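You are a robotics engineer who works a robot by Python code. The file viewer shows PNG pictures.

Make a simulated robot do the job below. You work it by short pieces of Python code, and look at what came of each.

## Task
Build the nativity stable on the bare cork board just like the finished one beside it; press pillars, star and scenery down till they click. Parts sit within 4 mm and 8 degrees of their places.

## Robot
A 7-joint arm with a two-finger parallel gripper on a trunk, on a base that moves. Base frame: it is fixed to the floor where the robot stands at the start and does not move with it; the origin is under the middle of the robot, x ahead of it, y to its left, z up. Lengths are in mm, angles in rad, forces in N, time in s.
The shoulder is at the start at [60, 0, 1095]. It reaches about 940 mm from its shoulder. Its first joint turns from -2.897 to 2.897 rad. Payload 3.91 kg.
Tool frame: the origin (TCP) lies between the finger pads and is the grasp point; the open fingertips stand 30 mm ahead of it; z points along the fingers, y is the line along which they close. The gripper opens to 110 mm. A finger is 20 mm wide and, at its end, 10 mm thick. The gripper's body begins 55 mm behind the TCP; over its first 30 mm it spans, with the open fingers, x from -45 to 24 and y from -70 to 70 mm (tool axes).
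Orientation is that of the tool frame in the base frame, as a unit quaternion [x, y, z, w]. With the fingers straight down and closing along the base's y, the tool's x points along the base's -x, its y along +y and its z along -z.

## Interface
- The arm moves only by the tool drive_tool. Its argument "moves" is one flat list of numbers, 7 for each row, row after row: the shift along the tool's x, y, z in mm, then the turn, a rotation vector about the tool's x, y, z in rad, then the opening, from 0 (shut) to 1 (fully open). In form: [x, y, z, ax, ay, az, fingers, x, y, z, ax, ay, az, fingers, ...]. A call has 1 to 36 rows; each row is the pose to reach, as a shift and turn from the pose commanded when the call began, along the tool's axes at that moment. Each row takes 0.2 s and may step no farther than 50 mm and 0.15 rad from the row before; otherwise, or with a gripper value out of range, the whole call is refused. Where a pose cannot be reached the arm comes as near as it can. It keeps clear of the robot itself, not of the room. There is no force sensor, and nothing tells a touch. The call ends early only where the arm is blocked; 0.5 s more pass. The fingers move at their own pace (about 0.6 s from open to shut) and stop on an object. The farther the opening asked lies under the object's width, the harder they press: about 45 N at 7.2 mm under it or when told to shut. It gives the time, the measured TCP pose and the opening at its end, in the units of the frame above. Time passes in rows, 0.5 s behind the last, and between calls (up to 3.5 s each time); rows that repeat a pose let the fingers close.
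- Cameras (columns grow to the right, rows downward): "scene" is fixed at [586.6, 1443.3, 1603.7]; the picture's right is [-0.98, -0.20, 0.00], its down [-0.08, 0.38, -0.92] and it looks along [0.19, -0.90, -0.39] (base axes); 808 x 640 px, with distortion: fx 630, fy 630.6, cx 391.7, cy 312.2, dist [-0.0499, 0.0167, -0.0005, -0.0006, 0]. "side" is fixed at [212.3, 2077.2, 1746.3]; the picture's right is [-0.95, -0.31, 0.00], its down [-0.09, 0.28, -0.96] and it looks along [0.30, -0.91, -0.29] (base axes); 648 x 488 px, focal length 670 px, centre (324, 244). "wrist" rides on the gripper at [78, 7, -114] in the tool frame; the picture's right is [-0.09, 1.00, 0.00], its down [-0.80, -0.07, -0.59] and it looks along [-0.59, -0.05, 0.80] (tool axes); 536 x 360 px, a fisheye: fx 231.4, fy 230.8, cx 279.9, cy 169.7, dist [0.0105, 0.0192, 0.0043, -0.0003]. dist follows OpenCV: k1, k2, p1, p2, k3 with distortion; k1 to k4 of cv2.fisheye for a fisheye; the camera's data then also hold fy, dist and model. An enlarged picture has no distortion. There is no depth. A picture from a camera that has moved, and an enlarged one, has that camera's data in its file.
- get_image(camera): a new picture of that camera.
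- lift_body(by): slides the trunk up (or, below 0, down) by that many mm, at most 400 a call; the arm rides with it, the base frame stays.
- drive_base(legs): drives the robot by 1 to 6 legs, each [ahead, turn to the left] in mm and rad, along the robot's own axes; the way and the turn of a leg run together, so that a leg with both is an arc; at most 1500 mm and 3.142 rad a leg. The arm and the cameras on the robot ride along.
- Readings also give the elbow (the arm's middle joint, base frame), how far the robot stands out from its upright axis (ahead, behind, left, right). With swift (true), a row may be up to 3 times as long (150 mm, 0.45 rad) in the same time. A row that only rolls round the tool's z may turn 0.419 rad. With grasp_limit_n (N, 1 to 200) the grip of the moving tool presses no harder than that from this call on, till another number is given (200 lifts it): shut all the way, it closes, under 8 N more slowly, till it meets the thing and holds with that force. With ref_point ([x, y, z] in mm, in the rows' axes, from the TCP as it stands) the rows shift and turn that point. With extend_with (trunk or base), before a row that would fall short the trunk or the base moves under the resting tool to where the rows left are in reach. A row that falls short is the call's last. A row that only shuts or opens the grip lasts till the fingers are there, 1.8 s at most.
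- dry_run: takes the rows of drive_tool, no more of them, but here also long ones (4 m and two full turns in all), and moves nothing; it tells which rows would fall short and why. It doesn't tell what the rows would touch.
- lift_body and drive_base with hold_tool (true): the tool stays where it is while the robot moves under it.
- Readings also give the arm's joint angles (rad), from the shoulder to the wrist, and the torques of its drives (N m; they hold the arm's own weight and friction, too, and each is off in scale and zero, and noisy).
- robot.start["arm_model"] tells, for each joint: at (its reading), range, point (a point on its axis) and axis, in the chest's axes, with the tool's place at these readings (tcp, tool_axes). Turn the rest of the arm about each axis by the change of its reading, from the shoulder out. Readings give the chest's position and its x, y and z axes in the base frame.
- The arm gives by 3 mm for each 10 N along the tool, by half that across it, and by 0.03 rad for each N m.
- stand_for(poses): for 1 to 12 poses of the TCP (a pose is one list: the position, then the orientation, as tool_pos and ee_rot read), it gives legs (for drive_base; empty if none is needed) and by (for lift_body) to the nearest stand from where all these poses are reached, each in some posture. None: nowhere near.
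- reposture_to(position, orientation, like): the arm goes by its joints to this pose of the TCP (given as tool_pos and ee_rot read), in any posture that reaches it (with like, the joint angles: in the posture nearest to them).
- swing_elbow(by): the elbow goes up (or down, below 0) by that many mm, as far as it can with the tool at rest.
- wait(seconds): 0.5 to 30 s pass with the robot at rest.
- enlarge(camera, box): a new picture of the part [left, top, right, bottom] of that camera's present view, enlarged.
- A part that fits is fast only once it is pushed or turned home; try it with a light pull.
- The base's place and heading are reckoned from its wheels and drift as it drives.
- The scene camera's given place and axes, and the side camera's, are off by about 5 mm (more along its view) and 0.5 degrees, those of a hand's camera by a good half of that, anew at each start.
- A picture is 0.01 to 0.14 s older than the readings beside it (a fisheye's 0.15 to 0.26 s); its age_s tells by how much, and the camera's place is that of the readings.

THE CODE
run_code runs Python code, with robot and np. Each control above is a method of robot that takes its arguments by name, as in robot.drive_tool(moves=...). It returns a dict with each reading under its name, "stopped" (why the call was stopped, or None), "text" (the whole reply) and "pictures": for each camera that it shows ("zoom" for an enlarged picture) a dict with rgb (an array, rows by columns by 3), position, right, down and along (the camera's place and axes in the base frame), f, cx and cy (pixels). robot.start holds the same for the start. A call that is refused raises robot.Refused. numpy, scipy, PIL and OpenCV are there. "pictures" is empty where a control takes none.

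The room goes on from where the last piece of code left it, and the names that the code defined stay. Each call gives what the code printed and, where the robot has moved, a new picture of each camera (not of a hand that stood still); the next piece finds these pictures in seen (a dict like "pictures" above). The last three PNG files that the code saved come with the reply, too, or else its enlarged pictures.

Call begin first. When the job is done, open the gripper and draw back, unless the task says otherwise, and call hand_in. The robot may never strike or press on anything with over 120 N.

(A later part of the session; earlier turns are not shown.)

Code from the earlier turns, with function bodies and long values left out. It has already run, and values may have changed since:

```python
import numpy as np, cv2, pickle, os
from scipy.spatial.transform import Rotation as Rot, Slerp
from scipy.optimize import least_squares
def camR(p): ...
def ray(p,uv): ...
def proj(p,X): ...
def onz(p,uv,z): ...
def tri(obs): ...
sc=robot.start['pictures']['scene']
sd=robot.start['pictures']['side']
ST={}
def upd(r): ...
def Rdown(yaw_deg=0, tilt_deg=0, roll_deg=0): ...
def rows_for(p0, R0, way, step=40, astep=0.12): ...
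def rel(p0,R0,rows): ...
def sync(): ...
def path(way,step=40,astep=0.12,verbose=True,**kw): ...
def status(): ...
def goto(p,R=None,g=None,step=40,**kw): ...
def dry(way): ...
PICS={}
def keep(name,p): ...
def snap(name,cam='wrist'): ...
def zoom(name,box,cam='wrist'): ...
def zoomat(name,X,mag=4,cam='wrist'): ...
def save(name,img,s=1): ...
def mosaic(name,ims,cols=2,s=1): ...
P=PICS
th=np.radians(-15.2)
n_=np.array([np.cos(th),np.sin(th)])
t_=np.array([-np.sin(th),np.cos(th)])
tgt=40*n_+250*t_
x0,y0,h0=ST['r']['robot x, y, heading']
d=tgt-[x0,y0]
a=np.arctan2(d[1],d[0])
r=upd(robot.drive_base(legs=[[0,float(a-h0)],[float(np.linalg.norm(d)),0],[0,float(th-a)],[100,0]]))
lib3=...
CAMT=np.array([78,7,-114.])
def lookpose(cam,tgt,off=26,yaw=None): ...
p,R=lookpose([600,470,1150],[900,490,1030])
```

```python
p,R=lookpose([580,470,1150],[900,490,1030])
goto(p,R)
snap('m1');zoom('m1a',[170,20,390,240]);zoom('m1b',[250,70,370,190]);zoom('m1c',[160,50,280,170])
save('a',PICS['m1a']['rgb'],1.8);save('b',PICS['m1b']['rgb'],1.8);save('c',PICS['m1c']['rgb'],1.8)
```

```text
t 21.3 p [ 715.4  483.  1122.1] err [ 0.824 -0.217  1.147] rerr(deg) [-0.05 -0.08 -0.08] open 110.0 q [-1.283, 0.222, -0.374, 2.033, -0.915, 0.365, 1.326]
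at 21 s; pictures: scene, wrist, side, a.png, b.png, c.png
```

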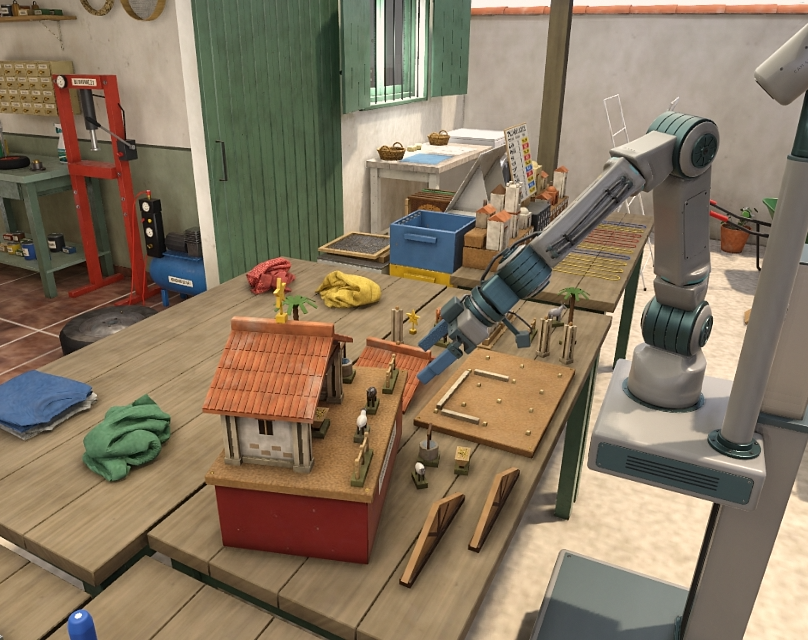

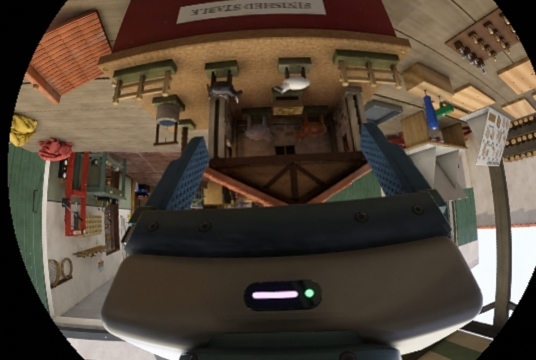

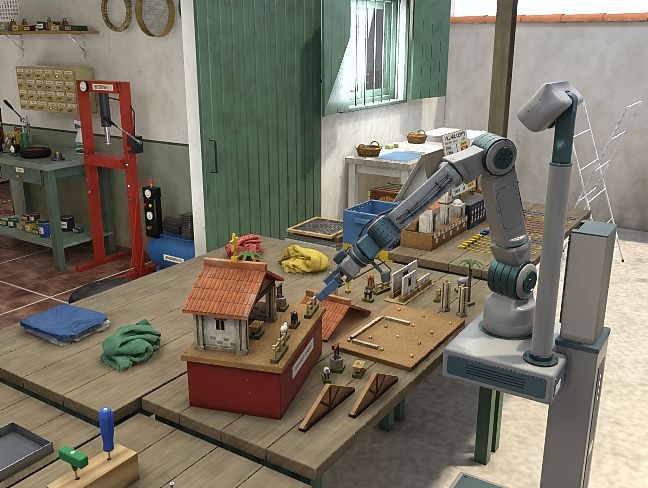

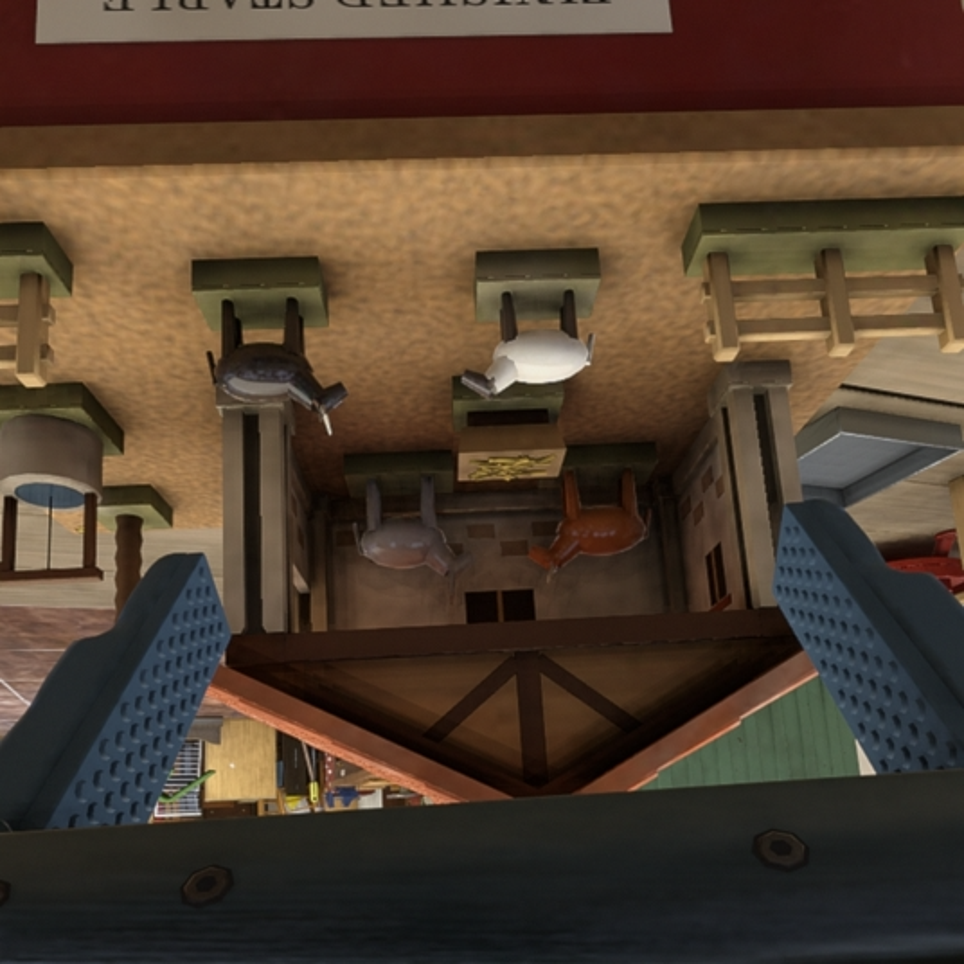

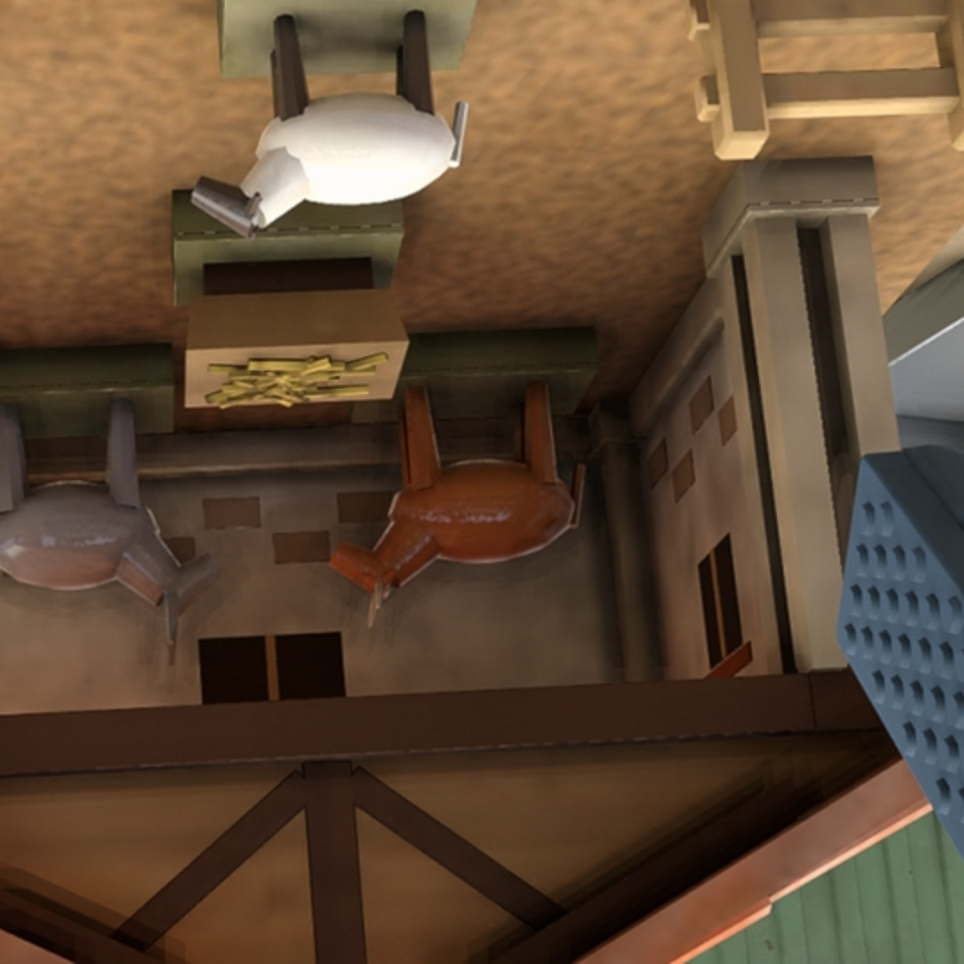

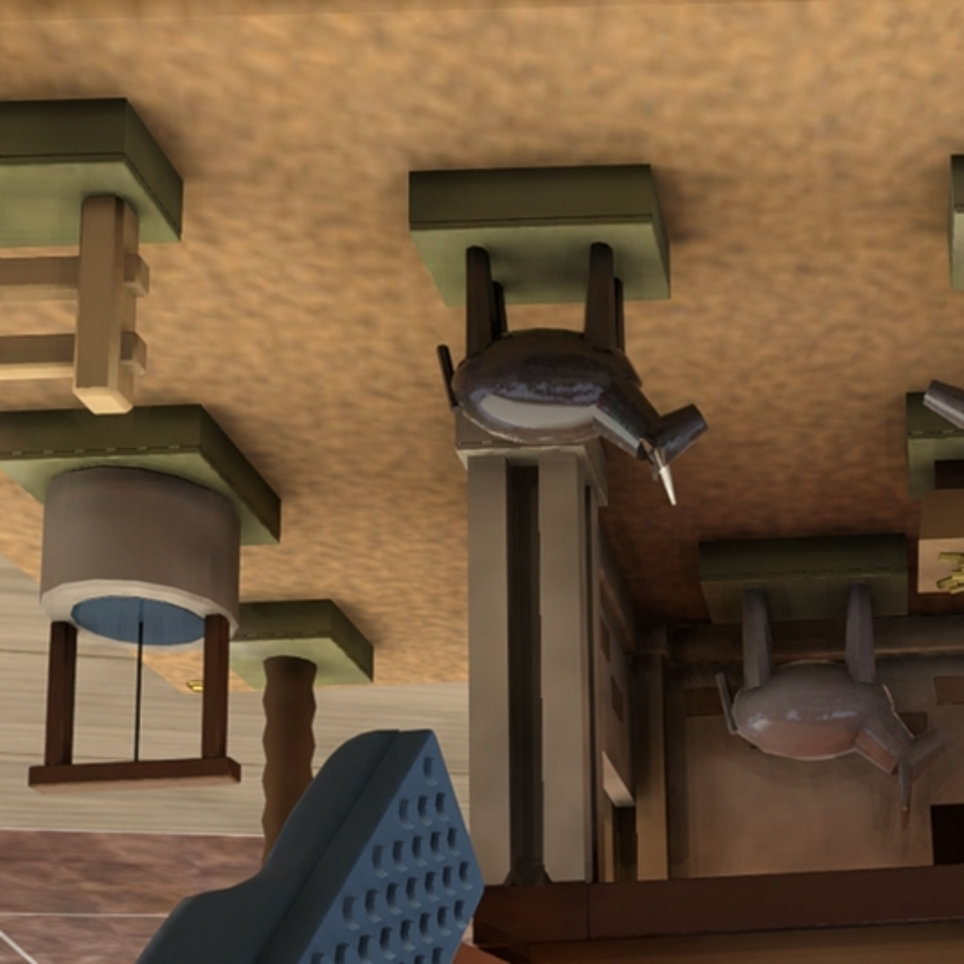

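```python
def rot180(name): return PICS[name]['rgb'][::-1,::-1]
p1,R1=lookpose([640,380,1400],[900,480,1100]);print(p1)
p2,R2=lookpose([720,60,1250],[930,400,1080]);print(p2)
dry([([650,430,1300],Rdown(10,20)),(p1,R1),(p2,R2)])
path([([650,430,1300],Rdown(10,20),1),(p1,R1,1)])
snap('m2');zoom('m2a',[180,20,380,220])
goto(p2,R2)
snap('m3');zoom('m3a',[180,20,380,220])
save('a',rot180('m2a'),1.7);save('b',rot180('m3a'),1.7)
```

```text
[ 739.877  421.004 1313.558]
[ 786.299  176.235 1215.031]
every row is in reach
t 23.4 p [ 739.2  422.  1314.2] err [-0.677  0.996  0.642] rerr(deg) [-0.09  0.33  0.02] open 110.0 q [-0.878, 0.236, -0.25, 1.293, 0.079, 1.33, -0.068]
t 25.3 p [ 786.   177.9 1215.1] err [-0.299  1.665  0.069] rerr(deg) [0.16 0.13 0.32] open 110.0 q [-0.258, 0.304, -0.38, 1.614, 0.869, 1.286, -1.737]
at 25 s; pictures: scene, wrist, side, a.png, b.png
```

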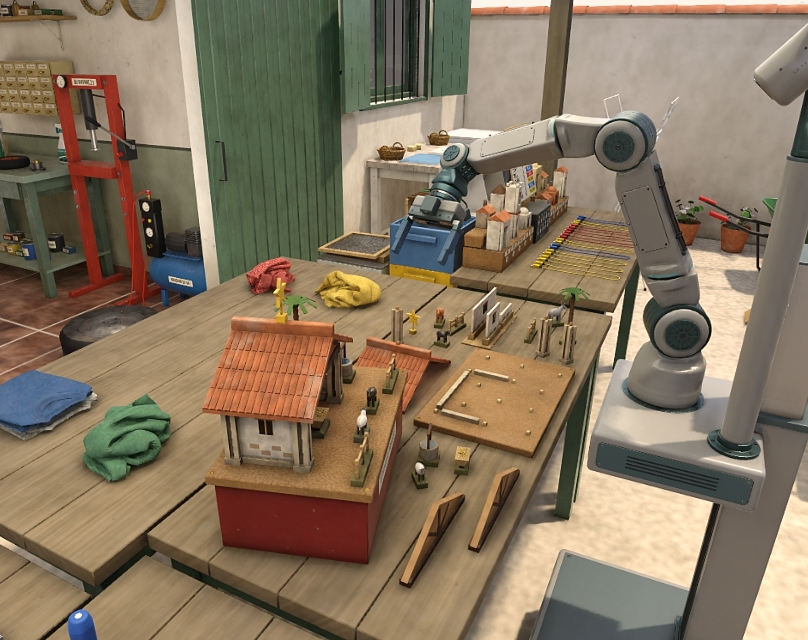

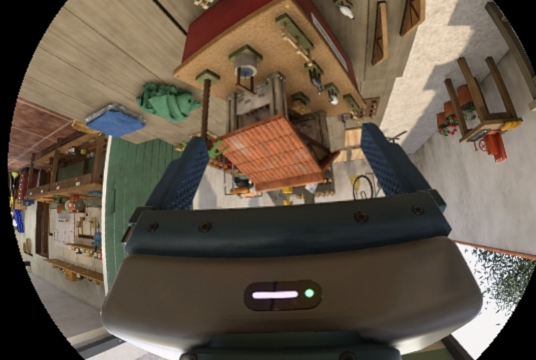

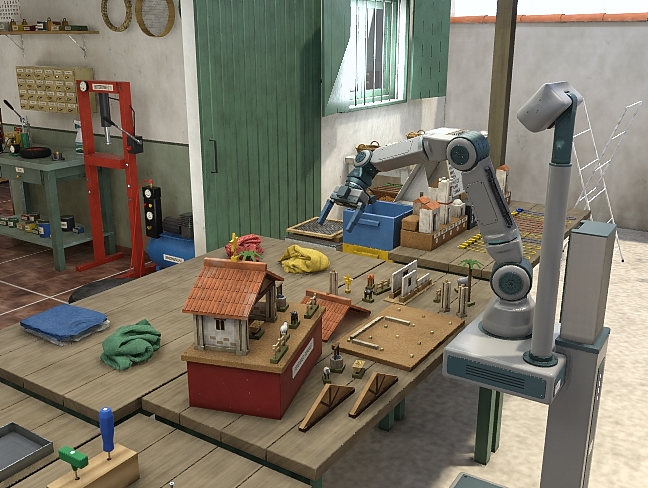

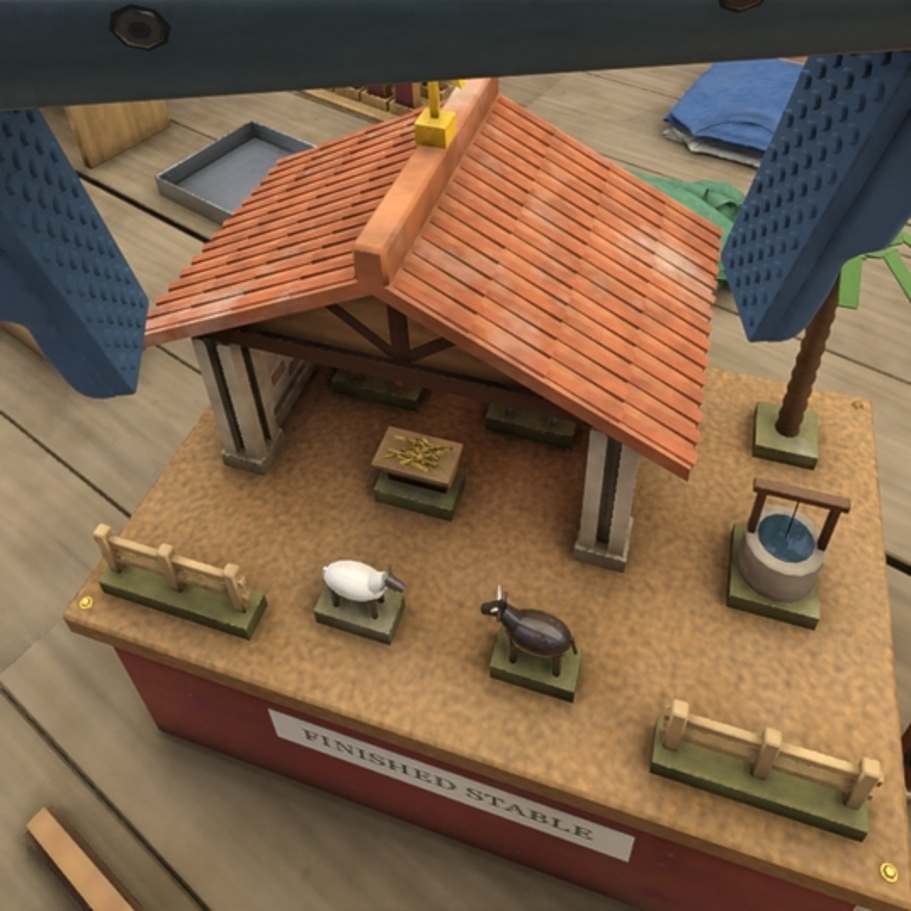

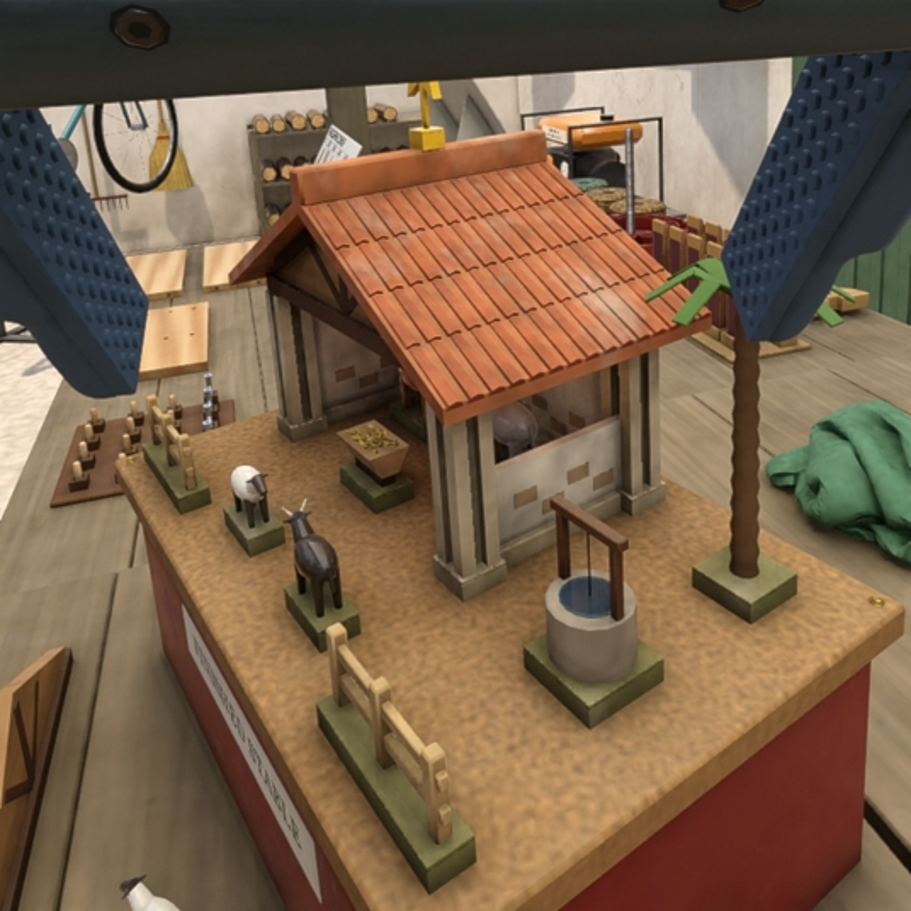

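```python
def quiet(): 
    # keep enlarged pictures out of the reply
    save('a',np.zeros((8,8,3)))
C=np.array([595,90,822.])
path([([640,120,1200],Rdown(-15),1)])
names=[]
k=0
for yaw,tilt,h,dx,dy in [(-15,0,180,0,0),(-15,0,100,0,60),(-15,-15,200,30,-30),(-15,15,170,40,20),(30,0,170,0,0),(75,0,170,0,0),(75,12,130,30,0),(110,0,200,0,30),(-15,0,260,0,0),(-60,0,170,0,0),(-105,0,170,0,0),(-105,12,130,20,30),(-140,0,200,0,0),(-15,0,140,20,-30)]:
    R=Rdown(yaw,tilt)
    d=R.apply(np.array([-78*0.75,-3,114.])); d/=np.linalg.norm(d)
    tg=C+[dx,dy,0]
    cam=tg-d*(h+114)/(-d[2])
    p=cam-R.apply(CAMT)
    r=goto(p,R)
    if r['stopped']: break
    robot.wait(seconds=0.5)
    nm='c%d'%k;k+=1
    zoom(nm,[190,10,370,190]);names.append(nm)
mosaic('a',names,cols=5,s=0.5)
```

```text
t 28.4 p [ 639.2  120.7 1201.4] err [-0.8  0.7  1.4] rerr(deg) [-0.04 -0.34 -0.06] open 110.0 q [-0.494, 0.007, -0.443, 1.866, 0.003, 1.265, 0.063]
t 30.1 p [ 524.1  110.9 1002.7] err [-0.705  1.329  0.7  ] rerr(deg) [-0.08  0.24 -0.06] open 110.0 q [-0.41, 0.028, -0.478, 2.51, 0.019, 0.611, -0.072]
t 31.6 p [562.2 157.9 922.3] err [-1.714  0.987  0.3  ] rerr(deg) [-0.18  0.37 -0.06] open 110.0 q [-0.469, 0.335, -0.375, 2.484, 0.332, 0.368, -0.185]
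t 33.3 p [ 603.5   66.9 1005.6] err [-0.528  0.742 -0.097] rerr(deg) [0.12 0.05 0.03] open 110.0 q [-0.321, 0.367, -0.497, 2.087, 0.157, 0.997, -0.264]
t 35.0 p [ 525.2  123.2 1013.6] err [ 36.85  -28.135  -2.472] rerr(deg) [2.49 9.24 0.04] open 110.0 q [-0.475, -0.065, -0.475, 2.559, -0.061, 0.546, 0.063]
t 37.3 p [567.2  32.  977.8] err [ 31.099 -24.542 -14.2  ] rerr(deg) [ 2.46  9.44 -0.11] open 110.0 q [-0.234, 0.346, -0.518, 2.222, 0.176, 0.789, -1.18]
t 39.5 p [609.   -0.4 969.6] err [ 31.989 -25.094 -22.4  ] rerr(deg) [ 2.4   9.5  -0.09] open 110.0 q [-0.01, 0.435, -0.304, 2.066, 0.108, 0.826, -1.913]
t 40.8 p [625.2 -27.8 944.6] err [ 26.116 -22.504 -26.108] rerr(deg) [2.45 9.23 0.09] open 110.0 q [0.209, 0.564, -0.202, 1.934, 0.307, 0.913, -2.154]
t 42.9 p [657.1  14.5 993.7] err [ 34.854 -26.95  -28.3  ] rerr(deg) [2.63 9.36 0.1 ] open 110.0 q [0.052, 0.454, -0.143, 1.918, 0.042, 0.941, -2.384]
t 47.6 p [ 534.    93.4 1078.8] err [ 48.304 -28.83   -3.2  ] rerr(deg) [ 2.48  9.16 -0.11] open 110.0 q [-0.295, -0.017, -0.391, 2.281, -0.023, 1.042, -0.07]
t 49.9 p [593.3 124.1 978.6] err [ 31.758 -24.799 -13.4  ] rerr(deg) [2.67 9.45 0.03] open 110.0 q [-0.426, 0.321, -0.447, 2.244, 0.199, 0.787, 0.632]
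t 52.2 p [643.4 130.7 970.3] err [ 30.411 -24.606 -21.7  ] rerr(deg) [2.31 9.44 0.07] open 110.0 q [-0.559, 0.463, -0.581, 2.098, 0.332, 0.85, 1.344]
t 53.6 p [668.1 191.3 946.9] err [ 27.184 -23.996 -23.808] rerr(deg) [2.31 9.4  0.13] open 110.0 q [-0.801, 0.595, -0.613, 2.011, 0.218, 0.859, 1.642]
t 55.8 p [695.  116.4 993. ] err [ 35.506 -26.068 -29.   ] rerr(deg) [ 2.47  9.32 -0.22] open 110.0 q [-0.635, 0.579, -0.747, 1.899, 0.443, 1.021, 1.864]
t 60.6 p [591.1  49.1 944.7] err [ 26.74  -24.142 -17.3  ] rerr(deg) [2.46 9.05 0.12] open 110.0 q [-0.049, 0.414, -0.236, 2.203, 0.106, 0.7, -0.253]
at 61 s; pictures: scene, wrist, side, a.png
```

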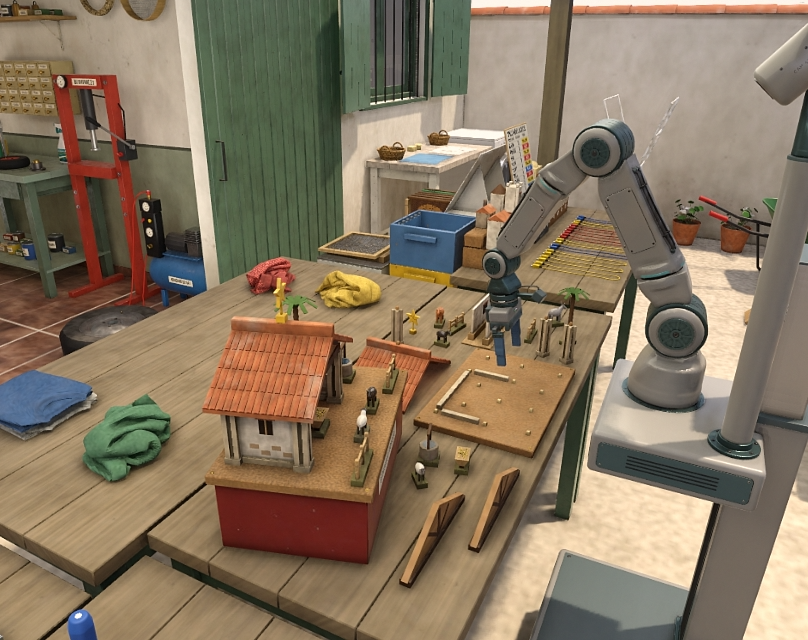

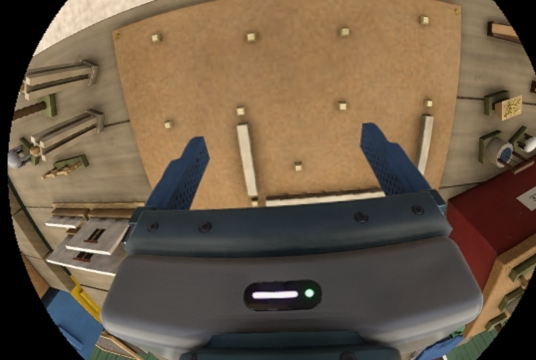

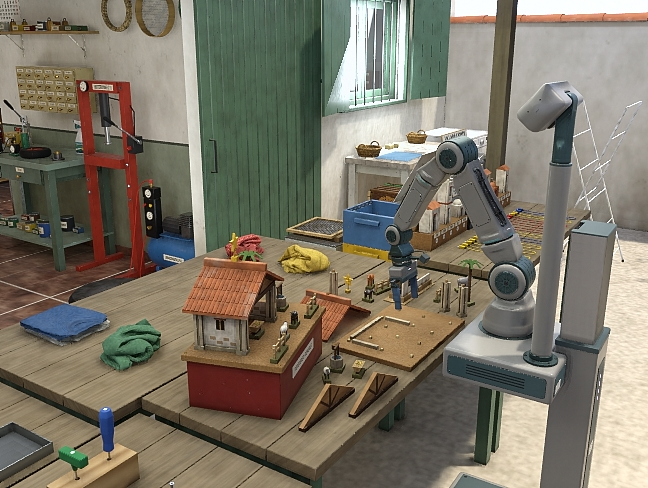

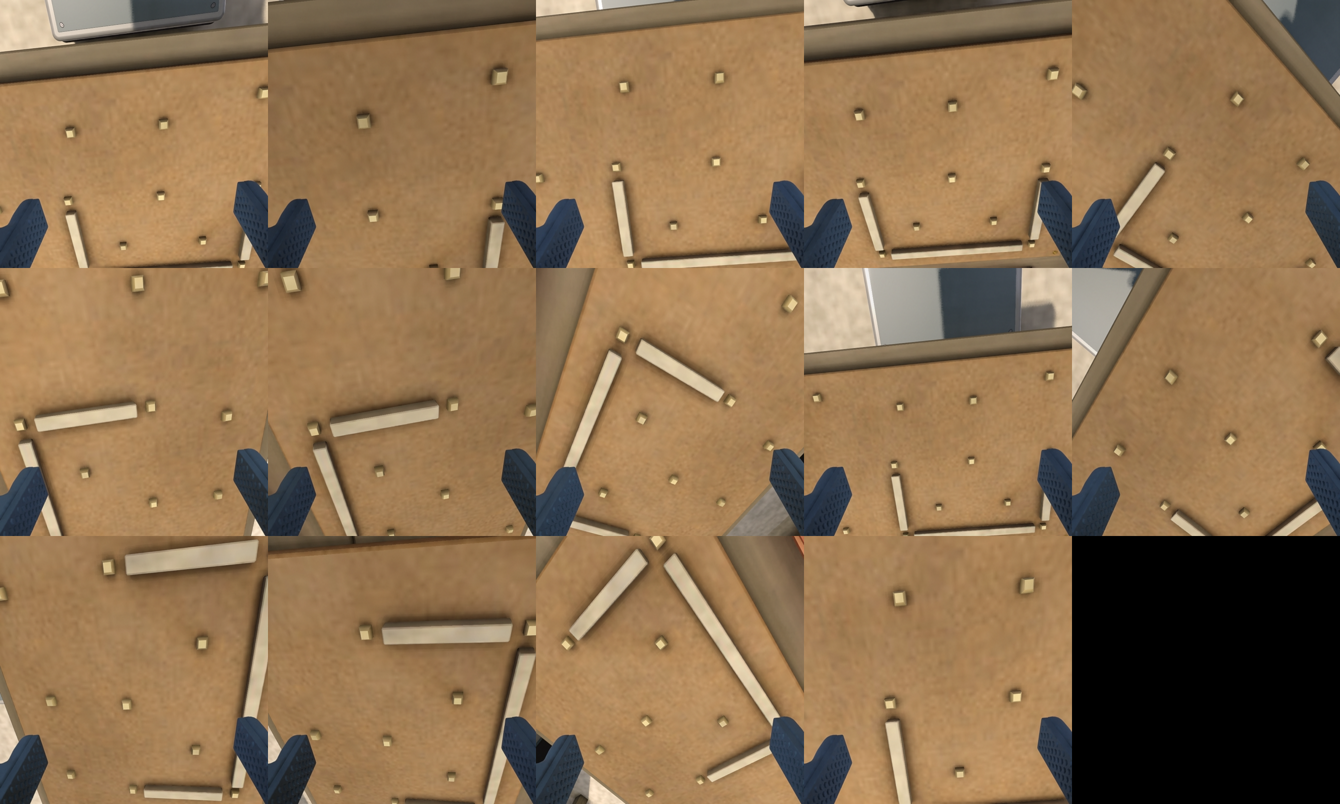

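```python
lib4=r'''
class MoveErr(Exception): pass
def path(way,step=40,astep=0.12,verbose=True,tol=4.0,check=True,**kw):
    rows=rows_for(ST['cp'],ST['cR'],way,step,astep)
    while rows:
        n=0
        while n<min(36,len(rows)) and (ST['cR'].inv()*rows[n][1]).magnitude()<2.8: n+=1
        ch=rows[:n];rows=rows[n:]
        m=rel(ST['cp'],ST['cR'],ch)
        if check:
            d=robot.dry_run(moves=m)['text']
            if 'every row is in reach' not in d: raise MoveErr('dry: '+d)
        r=upd(robot.drive_tool(moves=m,**kw))
        ST['cp']=ch[-1][0];ST['cR']=ch[-1][1];ST['g']=ch[-1][2]
        first=r['text'].split('\n')[0]
        if r['stopped'] or not first.startswith('t:') or 'short' in r['text']:
            print('STOPPED',r['stopped']);print(r['text']);status();sync();raise MoveErr('stopped')
        e=np.linalg.norm(ST['p']-ST['cp']);ea=(ST['R']*ST['cR'].inv()).magnitude()
        if tol and (e>tol or ea>0.01*tol):
            status();raise MoveErr('pose error %.1f mm %.3f rad'%(e,ea))
    if verbose: status()
    return r
'''
exec(lib4);open('lib4.py','w').write(lib4)
sync()
goto([600,90,1100],Rdown(-15))
s2=robot.get_image(camera='scene')['pictures']['scene']
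a=sc['rgb'][270:600,340:620].astype(float);b=s2['rgb'][270:600,340:620].astype(float)
save('a',np.hstack([a,b,np.clip(np.abs(a-b)*3,0,255)]),1.5)
```

```text
t 62.6 p [ 600.2   91.1 1099.4] err [ 0.2  1.1 -0.6] rerr(deg) [0.16 0.33 0.05] open 110.0 q [-0.169, 0.026, -0.223, 2.15, 0.005, 0.969, -0.045]
at 63 s; pictures: scene, wrist, side, a.png
```

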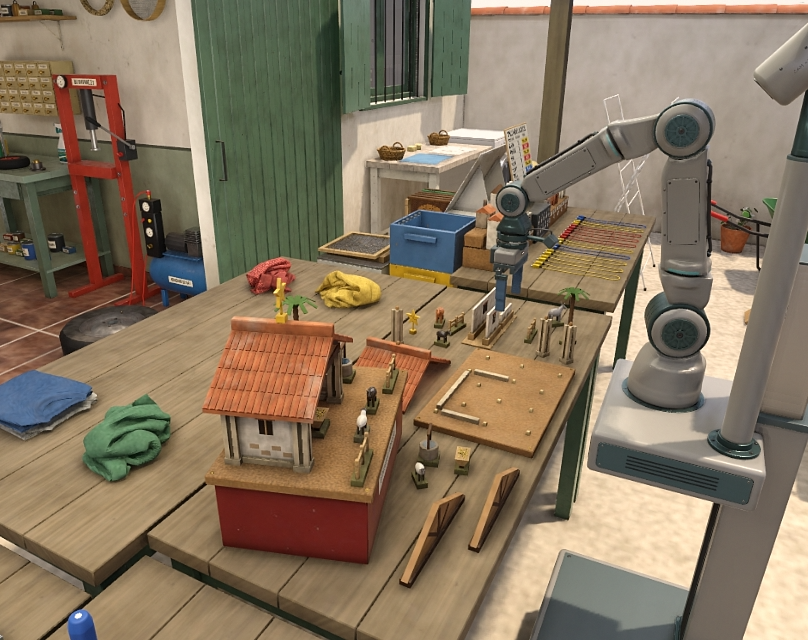

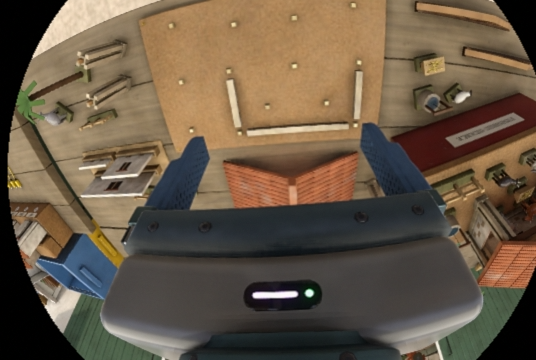

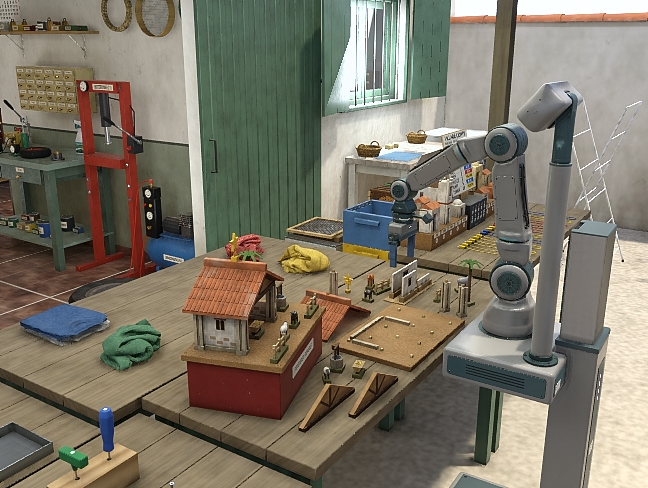

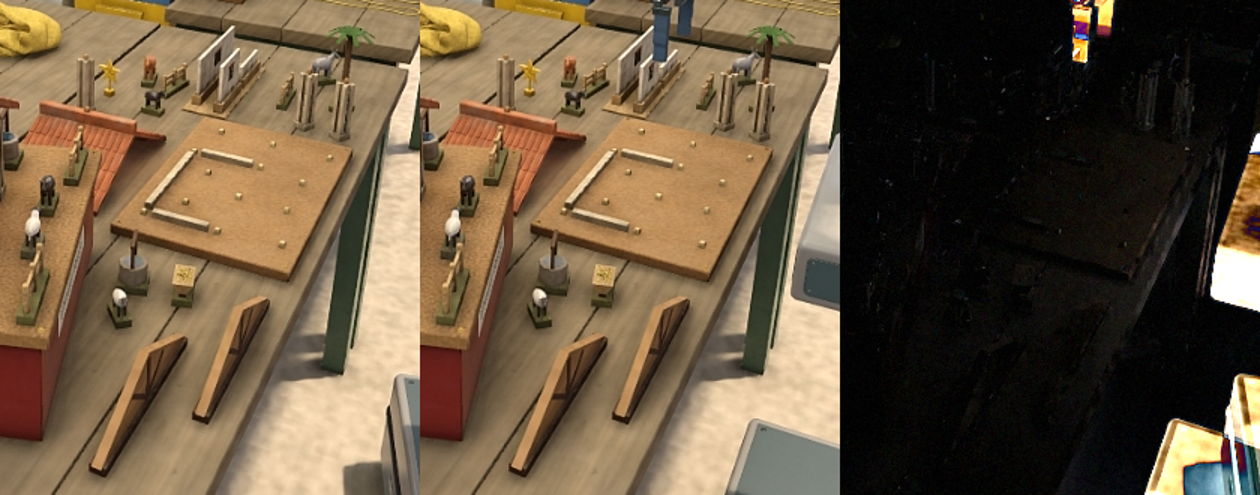

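```python
def crop(p,uv,r=16,s=6):
    M=np.array([[1/s,0,uv[0]-r],[0,1/s,uv[1]-r]],float)
    return cv2.warpAffine(p['rgb'],M,(2*r*s,2*r*s),flags=cv2.INTER_CUBIC|cv2.WARP_INVERSE_MAP)
def ortho(p,x0,x1,y0,y1,z,res=0.5,F=None):
    # rows: x from x1 down to x0 ; cols: y from y1 down to y0 (robot's view from above)
    xs=np.arange(x1,x0,-res);ys=np.arange(y1,y0,-res)
    X,Y=np.meshgrid(xs,ys,indexing='ij');Q=np.stack([X.ravel(),Y.ravel(),np.full(X.size,z)],1)
    if F is not None: Q=F(Q)
    uv=proj(p,Q).reshape(X.shape+(2,)).astype(np.float32)
    front=((Q-p['position'])@np.array(p['along'])).reshape(X.shape)>0
    uv[~front]=-99
    return cv2.remap(p['rgb'],uv[...,0],uv[...,1],cv2.INTER_CUBIC)
p=PICS['c8']
for uv in [(50,88),(192,106),(338,92),(491,44),(180,222),(335,213),(269,306),(406,297),(83,354),(478,341)]:
    print(uv,onz(p,uv,830))
ims=[crop(PICS['c1'],(190,242)),crop(PICS['c1'],(464,152)),crop(PICS['c1'],(210,432)),crop(PICS['c13'],(190,125)),crop(PICS['c13'],(424,321)),crop(PICS['c13'],(311,472))]
mosaic('a',ims,cols=6)
save('b',ortho(p,400,800,-150,330,822,0.6))
```

```text
(50, 88) [384.128  15.136 830.   ]
(192, 106) [419.085  86.45  830.   ]
(338, 92) [441.072 165.668 830.   ]
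(491, 44) [448.837 249.165 830.   ]
(180, 222) [471.041  55.785 830.   ]
(335, 213) [498.711 146.526 830.   ]
(269, 306) [536.423  90.2   830.   ]
(406, 297) [561.269 175.521 830.   ]
(83, 354) [523.041 -39.909 830.   ]
(478, 341) [605.267 214.112 830.   ]
at 63 s; pictures: a.png, b.png
```

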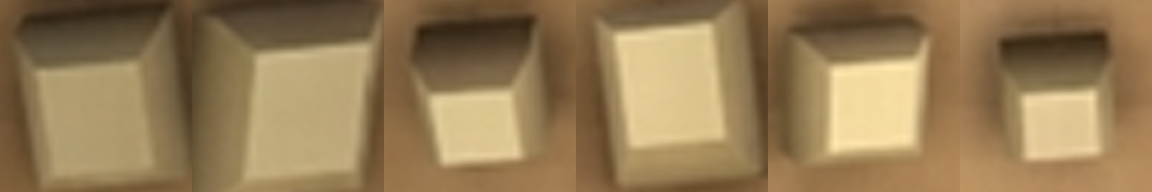

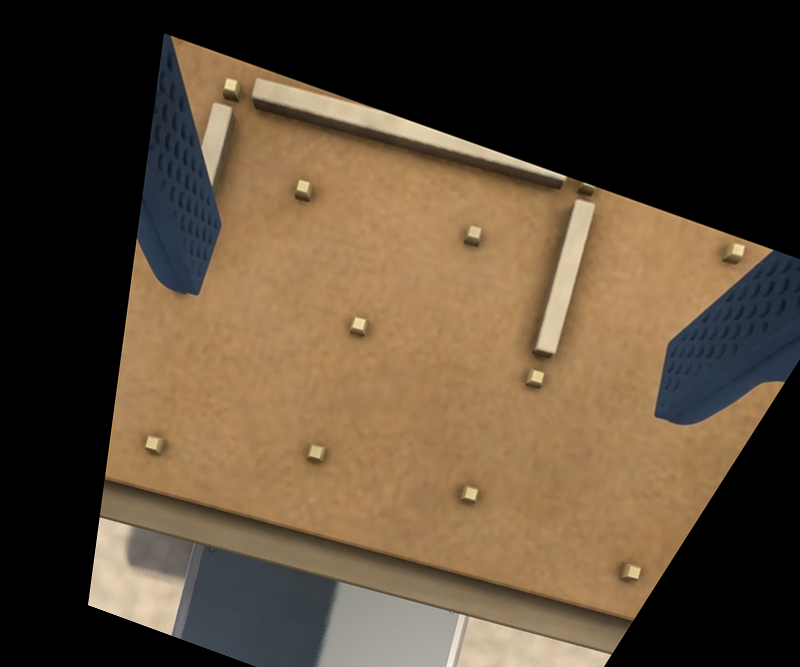

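```python
from scipy.ndimage import map_coordinates, gaussian_filter
def o2(c,r): return np.array([800-r*0.6,330-c*0.6])
S0={'fenceL':o2(154,444),'sheep':o2(316,453),'goat':o2(469,494),'fenceR':o2(631,572),'manger':o2(359,326),'pFR':o2(536,378),'ox':o2(303,189),'donkey':o2(473,235),'pBL':o2(231,88),'well':np.array([560.,-70]),'pBR':o2(587,181),'palm':o2(735,252),'pFL':np.array([625.,220])}
def sample(img,p,Q):
    uv=proj(p,Q.reshape(-1,3));H,W=img.shape
    ok=(uv[:,0]>2)&(uv[:,0]<W-3)&(uv[:,1]>2)&(uv[:,1]<H-3)
    return map_coordinates(img,[uv[:,1],uv[:,0]],order=3,prefilter=False,mode='nearest').reshape(Q.shape[:-1]),ok.all()
def findstud(p,X,yaw,a=3.1,rng=7,ret=False):
    img=p['rgb'].astype(float);g=img[...,1]+img[...,2]
    res=0.1;n=int((rng+a+2)/res);ii=np.arange(-n,n+1)*res
    ex=np.array([np.cos(yaw),np.sin(yaw),0]);ey=np.array([-np.sin(yaw),np.cos(yaw),0])
    Q=np.array(X)+ii[:,None,None]*ex+ii[None,:,None]*ey
    I,ok=sample(g,p,Q)
    if not ok: return None
    I=gaussian_filter(I,2)
    k=int(round(a/res));w=7
    K=np.zeros((2*(k+w)+1,)*2,np.float32);c=k+w;m=k-5
    K[c-m:c+m+1,c+k-w:c+k]+=1;K[c-m:c+m+1,c+k+1:c+k+w+1]-=1
    K=K+K[:,::-1];K=K+K.T
    R=cv2.filter2D(np.log(I+10).astype(np.float32),-1,K)/np.abs(K).sum()*2
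    B=cv2.blur(np.log(I+10).astype(np.float32),(2*k,2*k))
    R=R+0.5*(B-np.median(B))
    b=c;Rv=R[b:-b,b:-b];i,j=np.unravel_index(Rv.argmax(),Rv.shape)
    Xf=Q[i+b,j+b]
    return proj(p,Xf),Rv.max(),Xf
yawB=np.radians(-15)
obs=[];ims=[]
for nm in names:
    p=PICS[nm]
    for s,xy in S0.items():
        f=findstud(p,[*xy,830],yawB,rng=10 if s in('well','pFL') else 7)
        if f is None or f[1]<0.2: continue
        obs.append((nm,s,f[0]))
        c=crop(p,f[0],12,3).copy()
        q=np.array([f[2]+Rot.from_euler('z',yawB).apply([a*3.1,b*3.1,0]) for a,b in[(1,1),(1,-1),(-1,-1),(-1,1)]])
        u=((proj(p,q)-f[0]+12)*3)
        cv2.polylines(c,[(u*16).astype(np.int32)],True,(255,0,0),1,cv2.LINE_AA,4);cv2.putText(c,'%d'%(len(obs)-1),(1,10),0,0.35,(0,0,255));ims.append(c)
print(len(obs));mosaic('a',ims,cols=14,s=1.2)
for s in S0:
    o=[(PICS[n],uv) for n,t,uv in obs if t==s]
    if len(o)>1: X,e=tri(o);print(s,len(o),X,e.round(1))
```

```text
88
fenceL 3 [534.664 239.936 819.864] [0.7 0.8 0.2]
sheep 14 [527.757 139.396 830.107] [1.8 0.9 0.6 2.3 1.7 3.5 9.4 2.6 0.9 1.1 2.3 1.9 2.2 1.1]
goat 12 [502.345  47.351 829.061] [0.7 0.3 1.6 1.7 2.8 1.2 1.9 0.8 2.2 2.1 1.9 2.2]
manger 14 [602.835 113.687 828.801] [0.5 1.  0.2 1.7 1.5 2.7 0.2 1.7 1.5 0.7 2.5 2.5 2.4 1.7]
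pFR 12 [571.315   8.351 829.065] [0.7 0.3 1.1 1.5 2.8 0.2 1.3 1.8 0.6 2.3 2.3 2. ]
ox 8 [684.662 146.236 828.167] [0.7 0.8 2.2 1.7 1.7 1.9 2.1 1.8]
donkey 13 [656.983  45.417 828.73 ] [0.6 0.  1.2 1.6 2.7 0.4 1.8 1.4 0.7 2.1 2.7 2.4 1.8]
well 2 [551.565 -73.767 803.986] [8. 8.]
pBR 3 [686.63  -22.775 828.646] [1.  0.5 1.4]
pFL 6 [627.288 219.334 825.052] [3.7 4.4 8.6 1.3 2.  0.8]
at 63 s; pictures: a.png
```

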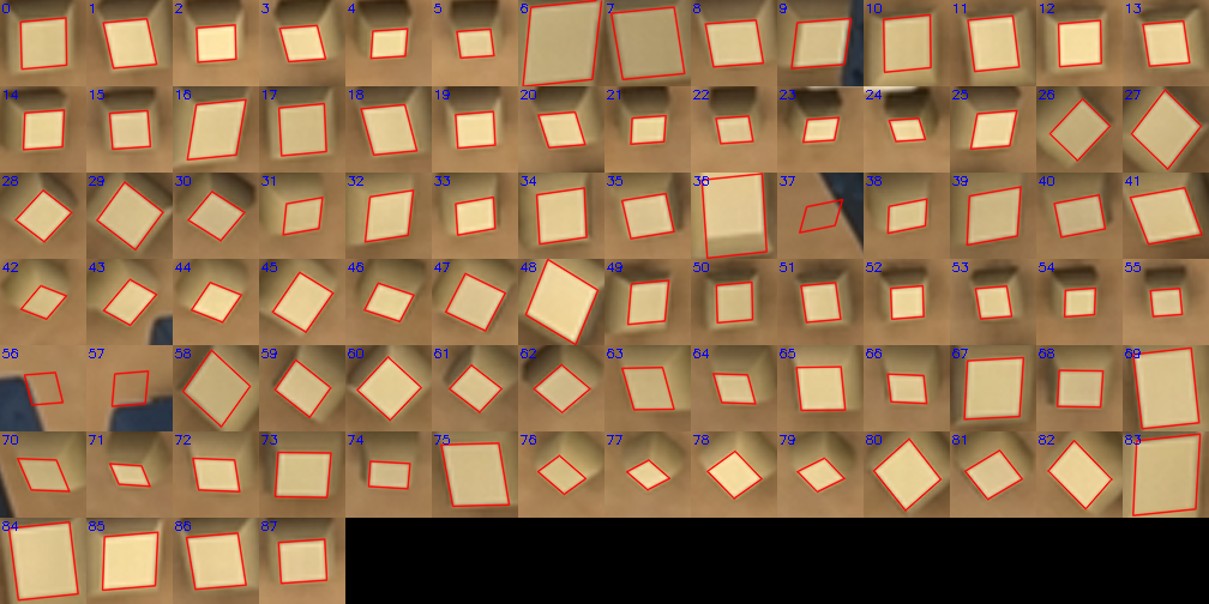

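```python
obs=[o for i,o in enumerate(obs) if i not in (36,37,56,57)]
new=[]
for p_,yaw in [([560,-20,1080],-15),([640,-10,1060],-15),([640,190,1060],-15),([570,200,1040],-15),([690,100,1100],-15),([640,60,1090],-75),([600,120,1090],50)]:
    goto(p_,Rdown(yaw));nm='c%d'%(len(names));zoom(nm,[180,0,380,200]);names.append(nm);new.append(nm)
save('a',np.hstack([ortho(PICS[n],400,800,-150,330,830,0.8) for n in new[0:3]]))
```

```text
t 63.7 p [ 559.6  -19.5 1079.1] err [-0.4  0.5 -0.9] rerr(deg) [0.27 0.31 0.05] open 110.0 q [0.024, 0.094, -0.372, 2.145, 0.044, 0.915, -0.407]
t 64.8 p [ 641.1  -10.3 1059.1] err [ 1.1 -0.3 -0.9] rerr(deg) [0.04 0.34 0.05] open 110.0 q [-0.021, 0.278, -0.312, 1.972, 0.103, 0.915, -0.332]
t 66.2 p [ 642.8  191.7 1060.7] err [2.8 1.7 0.7] rerr(deg) [-0.18  0.37 -0.06] open 110.0 q [-0.368, 0.15, -0.143, 2.135, 0.026, 0.864, 0.225]
t 66.9 p [ 571.9  200.5 1039.5] err [ 1.9  0.5 -0.5] rerr(deg) [0.13 0.1  0.18] open 110.0 q [-0.387, 0.017, -0.126, 2.372, 0.003, 0.754, 0.271]
t 68.4 p [ 691.6  100.8 1100.4] err [1.6 0.8 0.4] rerr(deg) [0.06 0.45 0.05] open 110.0 q [-0.269, 0.241, -0.278, 1.887, 0.077, 1.031, -0.028]
t 70.6 p [ 641.6   60.2 1090. ] err [1.6 0.2 0. ] rerr(deg) [ 0.14  0.18 -0.21] open 110.0 q [-0.305, 0.168, -0.442, 2.028, 0.087, 0.965, 0.883]
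t 74.9 p [ 600.3  120.5 1089.5] err [ 0.3  0.5 -0.5] rerr(deg) [0.01 0.26 0.16] open 110.0 q [-0.244, 0.024, -0.218, 2.189, 0.005, 0.934, -1.103]
at 75 s; pictures: scene, wrist, side, a.png
```

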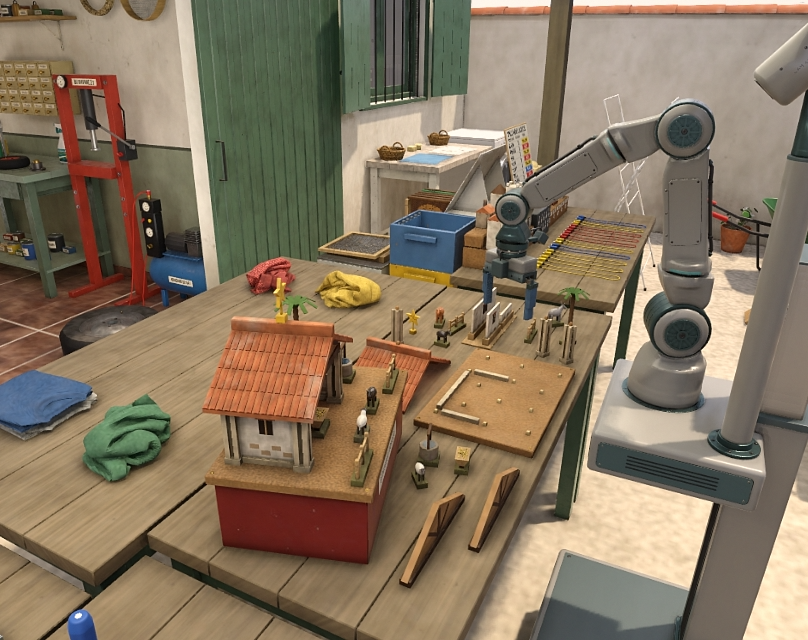

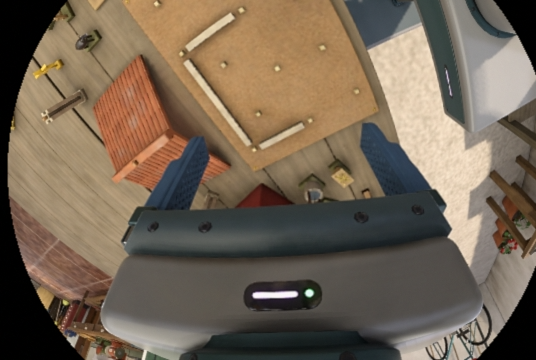

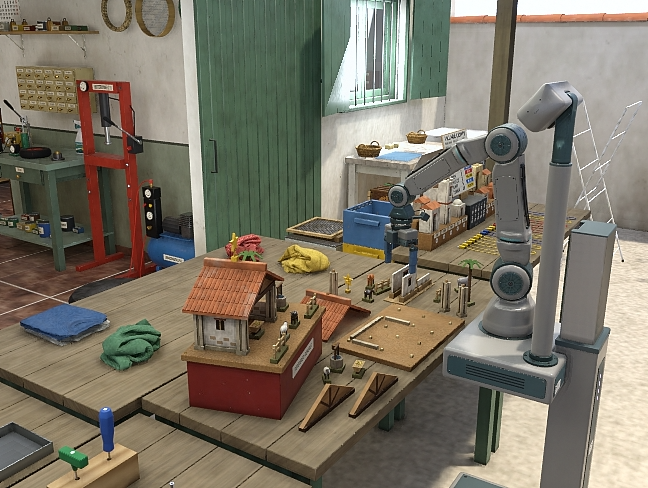

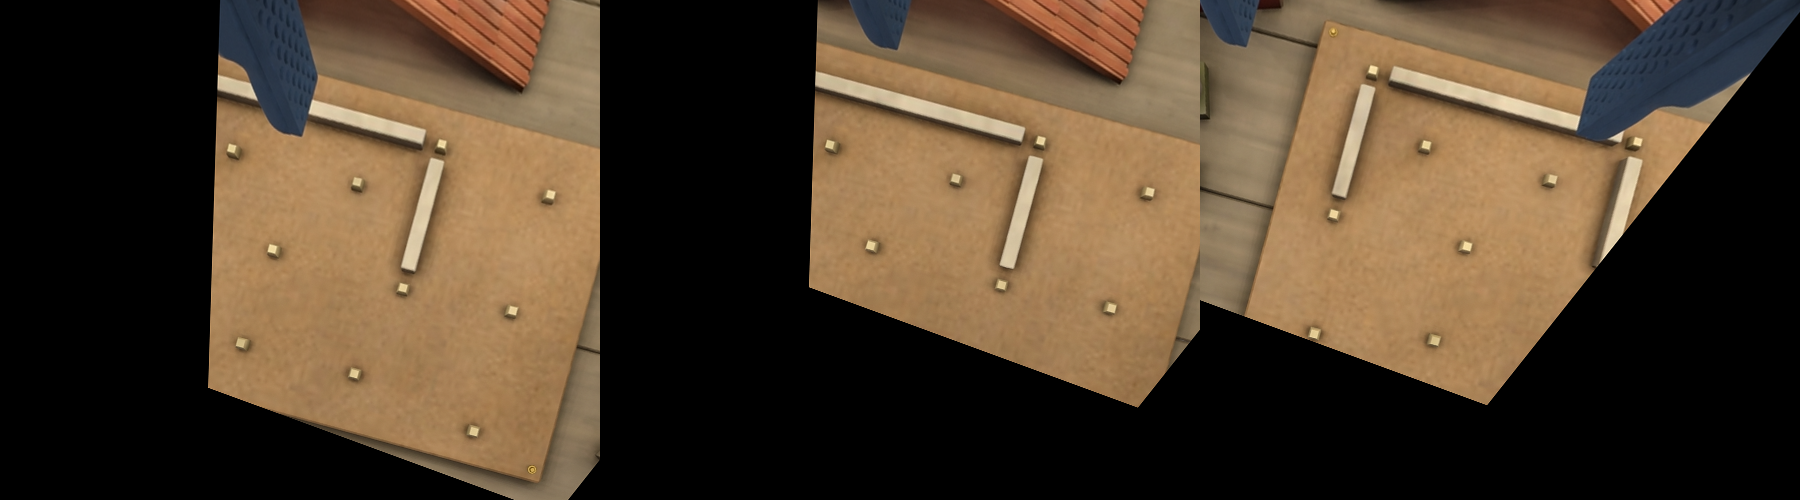

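```python
def o3(c,r): return np.array([800-r*0.8,330-c*0.8])
S={'fenceL':[534.7,239.9],'sheep':[527.8,139.4],'goat':[502.3,47.4],'fenceR':o3(473,431),'manger':[602.8,113.7],'pFR':[571.3,8.4],'ox':[684.7,146.2],'donkey':[657,45.4],'pBL':o3(173,71),'well':o3(512,311),'pBR':[686.6,-22.8],'palm':o3(550,196),'pFL':o3(133,214)}
obs=[]
for nm in names:
    p=PICS[nm]
    for s,xy in S.items():
        f=findstud(p,[*xy,829],yawB,rng=6)
        if f is None or f[1]<0.25: continue
        c=p['rgb'][int(f[0][1])-14:int(f[0][1])+15,int(f[0][0])-14:int(f[0][0])+15].astype(int)
        if c.size and (c[...,2]>c[...,0]).sum()>3: continue
        obs.append((nm,s,f[0]))
SN=list(S)
HE=np.zeros(6)
def corr(p,he=None,dn=np.zeros(6)):
    he=HE if he is None else he
    q=dict(p);Rc=camR(p);pos=np.array(p['position'],float)
    pos=pos+Rc@he[:3];Rc=Rc@Rot.from_rotvec(he[3:]).as_matrix()
    D=Rot.from_rotvec(dn[3:]).as_matrix()
    pos=p['tp']+D@(pos-p['tp'])+dn[:3];Rc=D@Rc
    q['position']=pos;q['right'],q['down'],q['along']=Rc.T;return q
def resid(x,sp=0.5,sr=0.002):
    he=x[:6];P3=x[6:6+39].reshape(13,3);dn=x[45:].reshape(-1,6)
    out=[]
    for i,nm in enumerate(names):
        q=corr(PICS[nm],he,dn[i]);o=[(s,uv) for n,s,uv in obs if n==nm]
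        out.append(((proj(q,P3[[SN.index(s) for s,_ in o]])-np.array([uv for _,uv in o]))/0.35).ravel())
    out+= [(dn[:,:3]/sp).ravel(),(dn[:,3:]/sr).ravel(),he[:3]/4,he[3:]/0.008,(P3[:,2]-P3[:,2].mean())/0.3]
    return np.concatenate(out)
x0=np.concatenate([np.zeros(6),np.array([[*S[s],829] for s in SN]).ravel(),np.zeros(6*len(names))])
sol=least_squares(resid,x0,loss='soft_l1',x_scale='jac')
x=sol.x;HE=x[:6].copy();P3=x[6:45].reshape(13,3);dn=x[45:].reshape(-1,6)
cov=np.linalg.inv(sol.jac.T@sol.jac);sdv=np.sqrt(np.diag(cov))
print(len(obs),'HE',HE[:3],np.degrees(HE[3:]),'sd',sdv[:3],np.degrees(sdv[3:6]))
r=resid(x)[:2*len(obs)]*0.35;print('pix rms',r.std(),np.sort(np.abs(r))[-6:])
for i,s in enumerate(SN): print(s,P3[i],sdv[6+3*i:9+3*i],sum(o[1]==s for o in obs))
for n,d in zip(names,dn): print(n,d[:3].round(2),np.degrees(d[3:]).round(2))
```

```text
136 HE [-2.863 -2.41   1.416] [-0.054  0.206  0.197] sd [0.56  1.141 1.462] [0.061 0.12  0.137]
pix rms 0.09416618294216716 [0.231 0.234 0.236 0.238 0.261 0.393]
fenceL [531.348 236.195 825.474] [0.591 0.508 1.696] 4
sheep [525.818 139.016 825.472] [0.415 0.378 1.676] 17
goat [500.944  47.002 825.502] [0.436 0.433 1.674] 13
fenceR [454.146 -49.375 825.385] [0.661 0.641 1.693] 2
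manger [601.954 113.273 825.351] [0.336 0.238 1.676] 21
pFR [570.284   7.502 825.454] [0.416 0.321 1.669] 17
ox [683.709 146.301 825.315] [0.392 0.316 1.676] 13
donkey [656.162  44.541 825.292] [0.362 0.255 1.676] 19
pBL [744.153 189.268 825.412] [0.567 0.497 1.696] 6
well [551.509 -80.889 825.404] [0.62  0.507 1.694] 3
pBR [686.426 -23.879 825.417] [0.499 0.371 1.681] 10
palm [ 645.022 -111.566  825.385] [0.701 0.548 1.698] 3
pFL [627.848 220.739 825.407] [0.512 0.371 1.676] 8
c0 [ 0.49  0.68 -0.5 ] [ 0.1  -0.03 -0.01]
c1 [-0.41  0.5  -0.05] [-0.01 -0.02  0.07]
c2 [0.34 0.24 0.19] [ 0.04 -0.05 -0.03]
c3 [ 0.35 -0.6  -0.45] [-0.07  0.   -0.02]
c4 [-0.06 -0.41 -0.18] [-0.04  0.02 -0.03]
c5 [ 0.81  0.41 -0.17] [ 0.03 -0.07  0.01]
c6 [-1.43 -0.54 -0.1 ] [-0.06  0.06  0.05]
c7 [-0.44 -0.    1.25] [0.06 0.06 0.04]
c8 [-0.86 -0.46  0.64] [-0.07  0.04 -0.02]
c9 [ 1.26 -0.71 -0.22] [-0.08 -0.04  0.03]
c10 [ 0.11  0.49 -0.41] [ 0.06 -0.01 -0.07]
c11 [-0.96 -0.09 -0.27] [ 0.07 -0.02 -0.06]
c12 [-0.19  0.05 -0.53] [ 0.   -0.03 -0.03]
c13 [-0.13 -0.97  0.48] [-0.07 -0.    0.03]
c14 [0.18 0.08 0.67] [ 0.08 -0.07 -0.04]
c15 [-0.53 -0.29 -0.06] [-0.05  0.1   0.04]
c16 [-0.19 -0.69 -0.01] [-0.25  0.03  0.09]
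c17 [2.97 0.1  0.97] [-0.   -0.19  0.07]
c18 [-0.99  0.89 -0.71] [ 0.18  0.17 -0.13]
c19 [0.59 1.92 1.14] [ 0.09 -0.08  1.45]
c20 [0.62 0.25 0.09] [ 0.11 -0.12 -0.77]
at 75 s; pictures: none, as the robot has not moved
```

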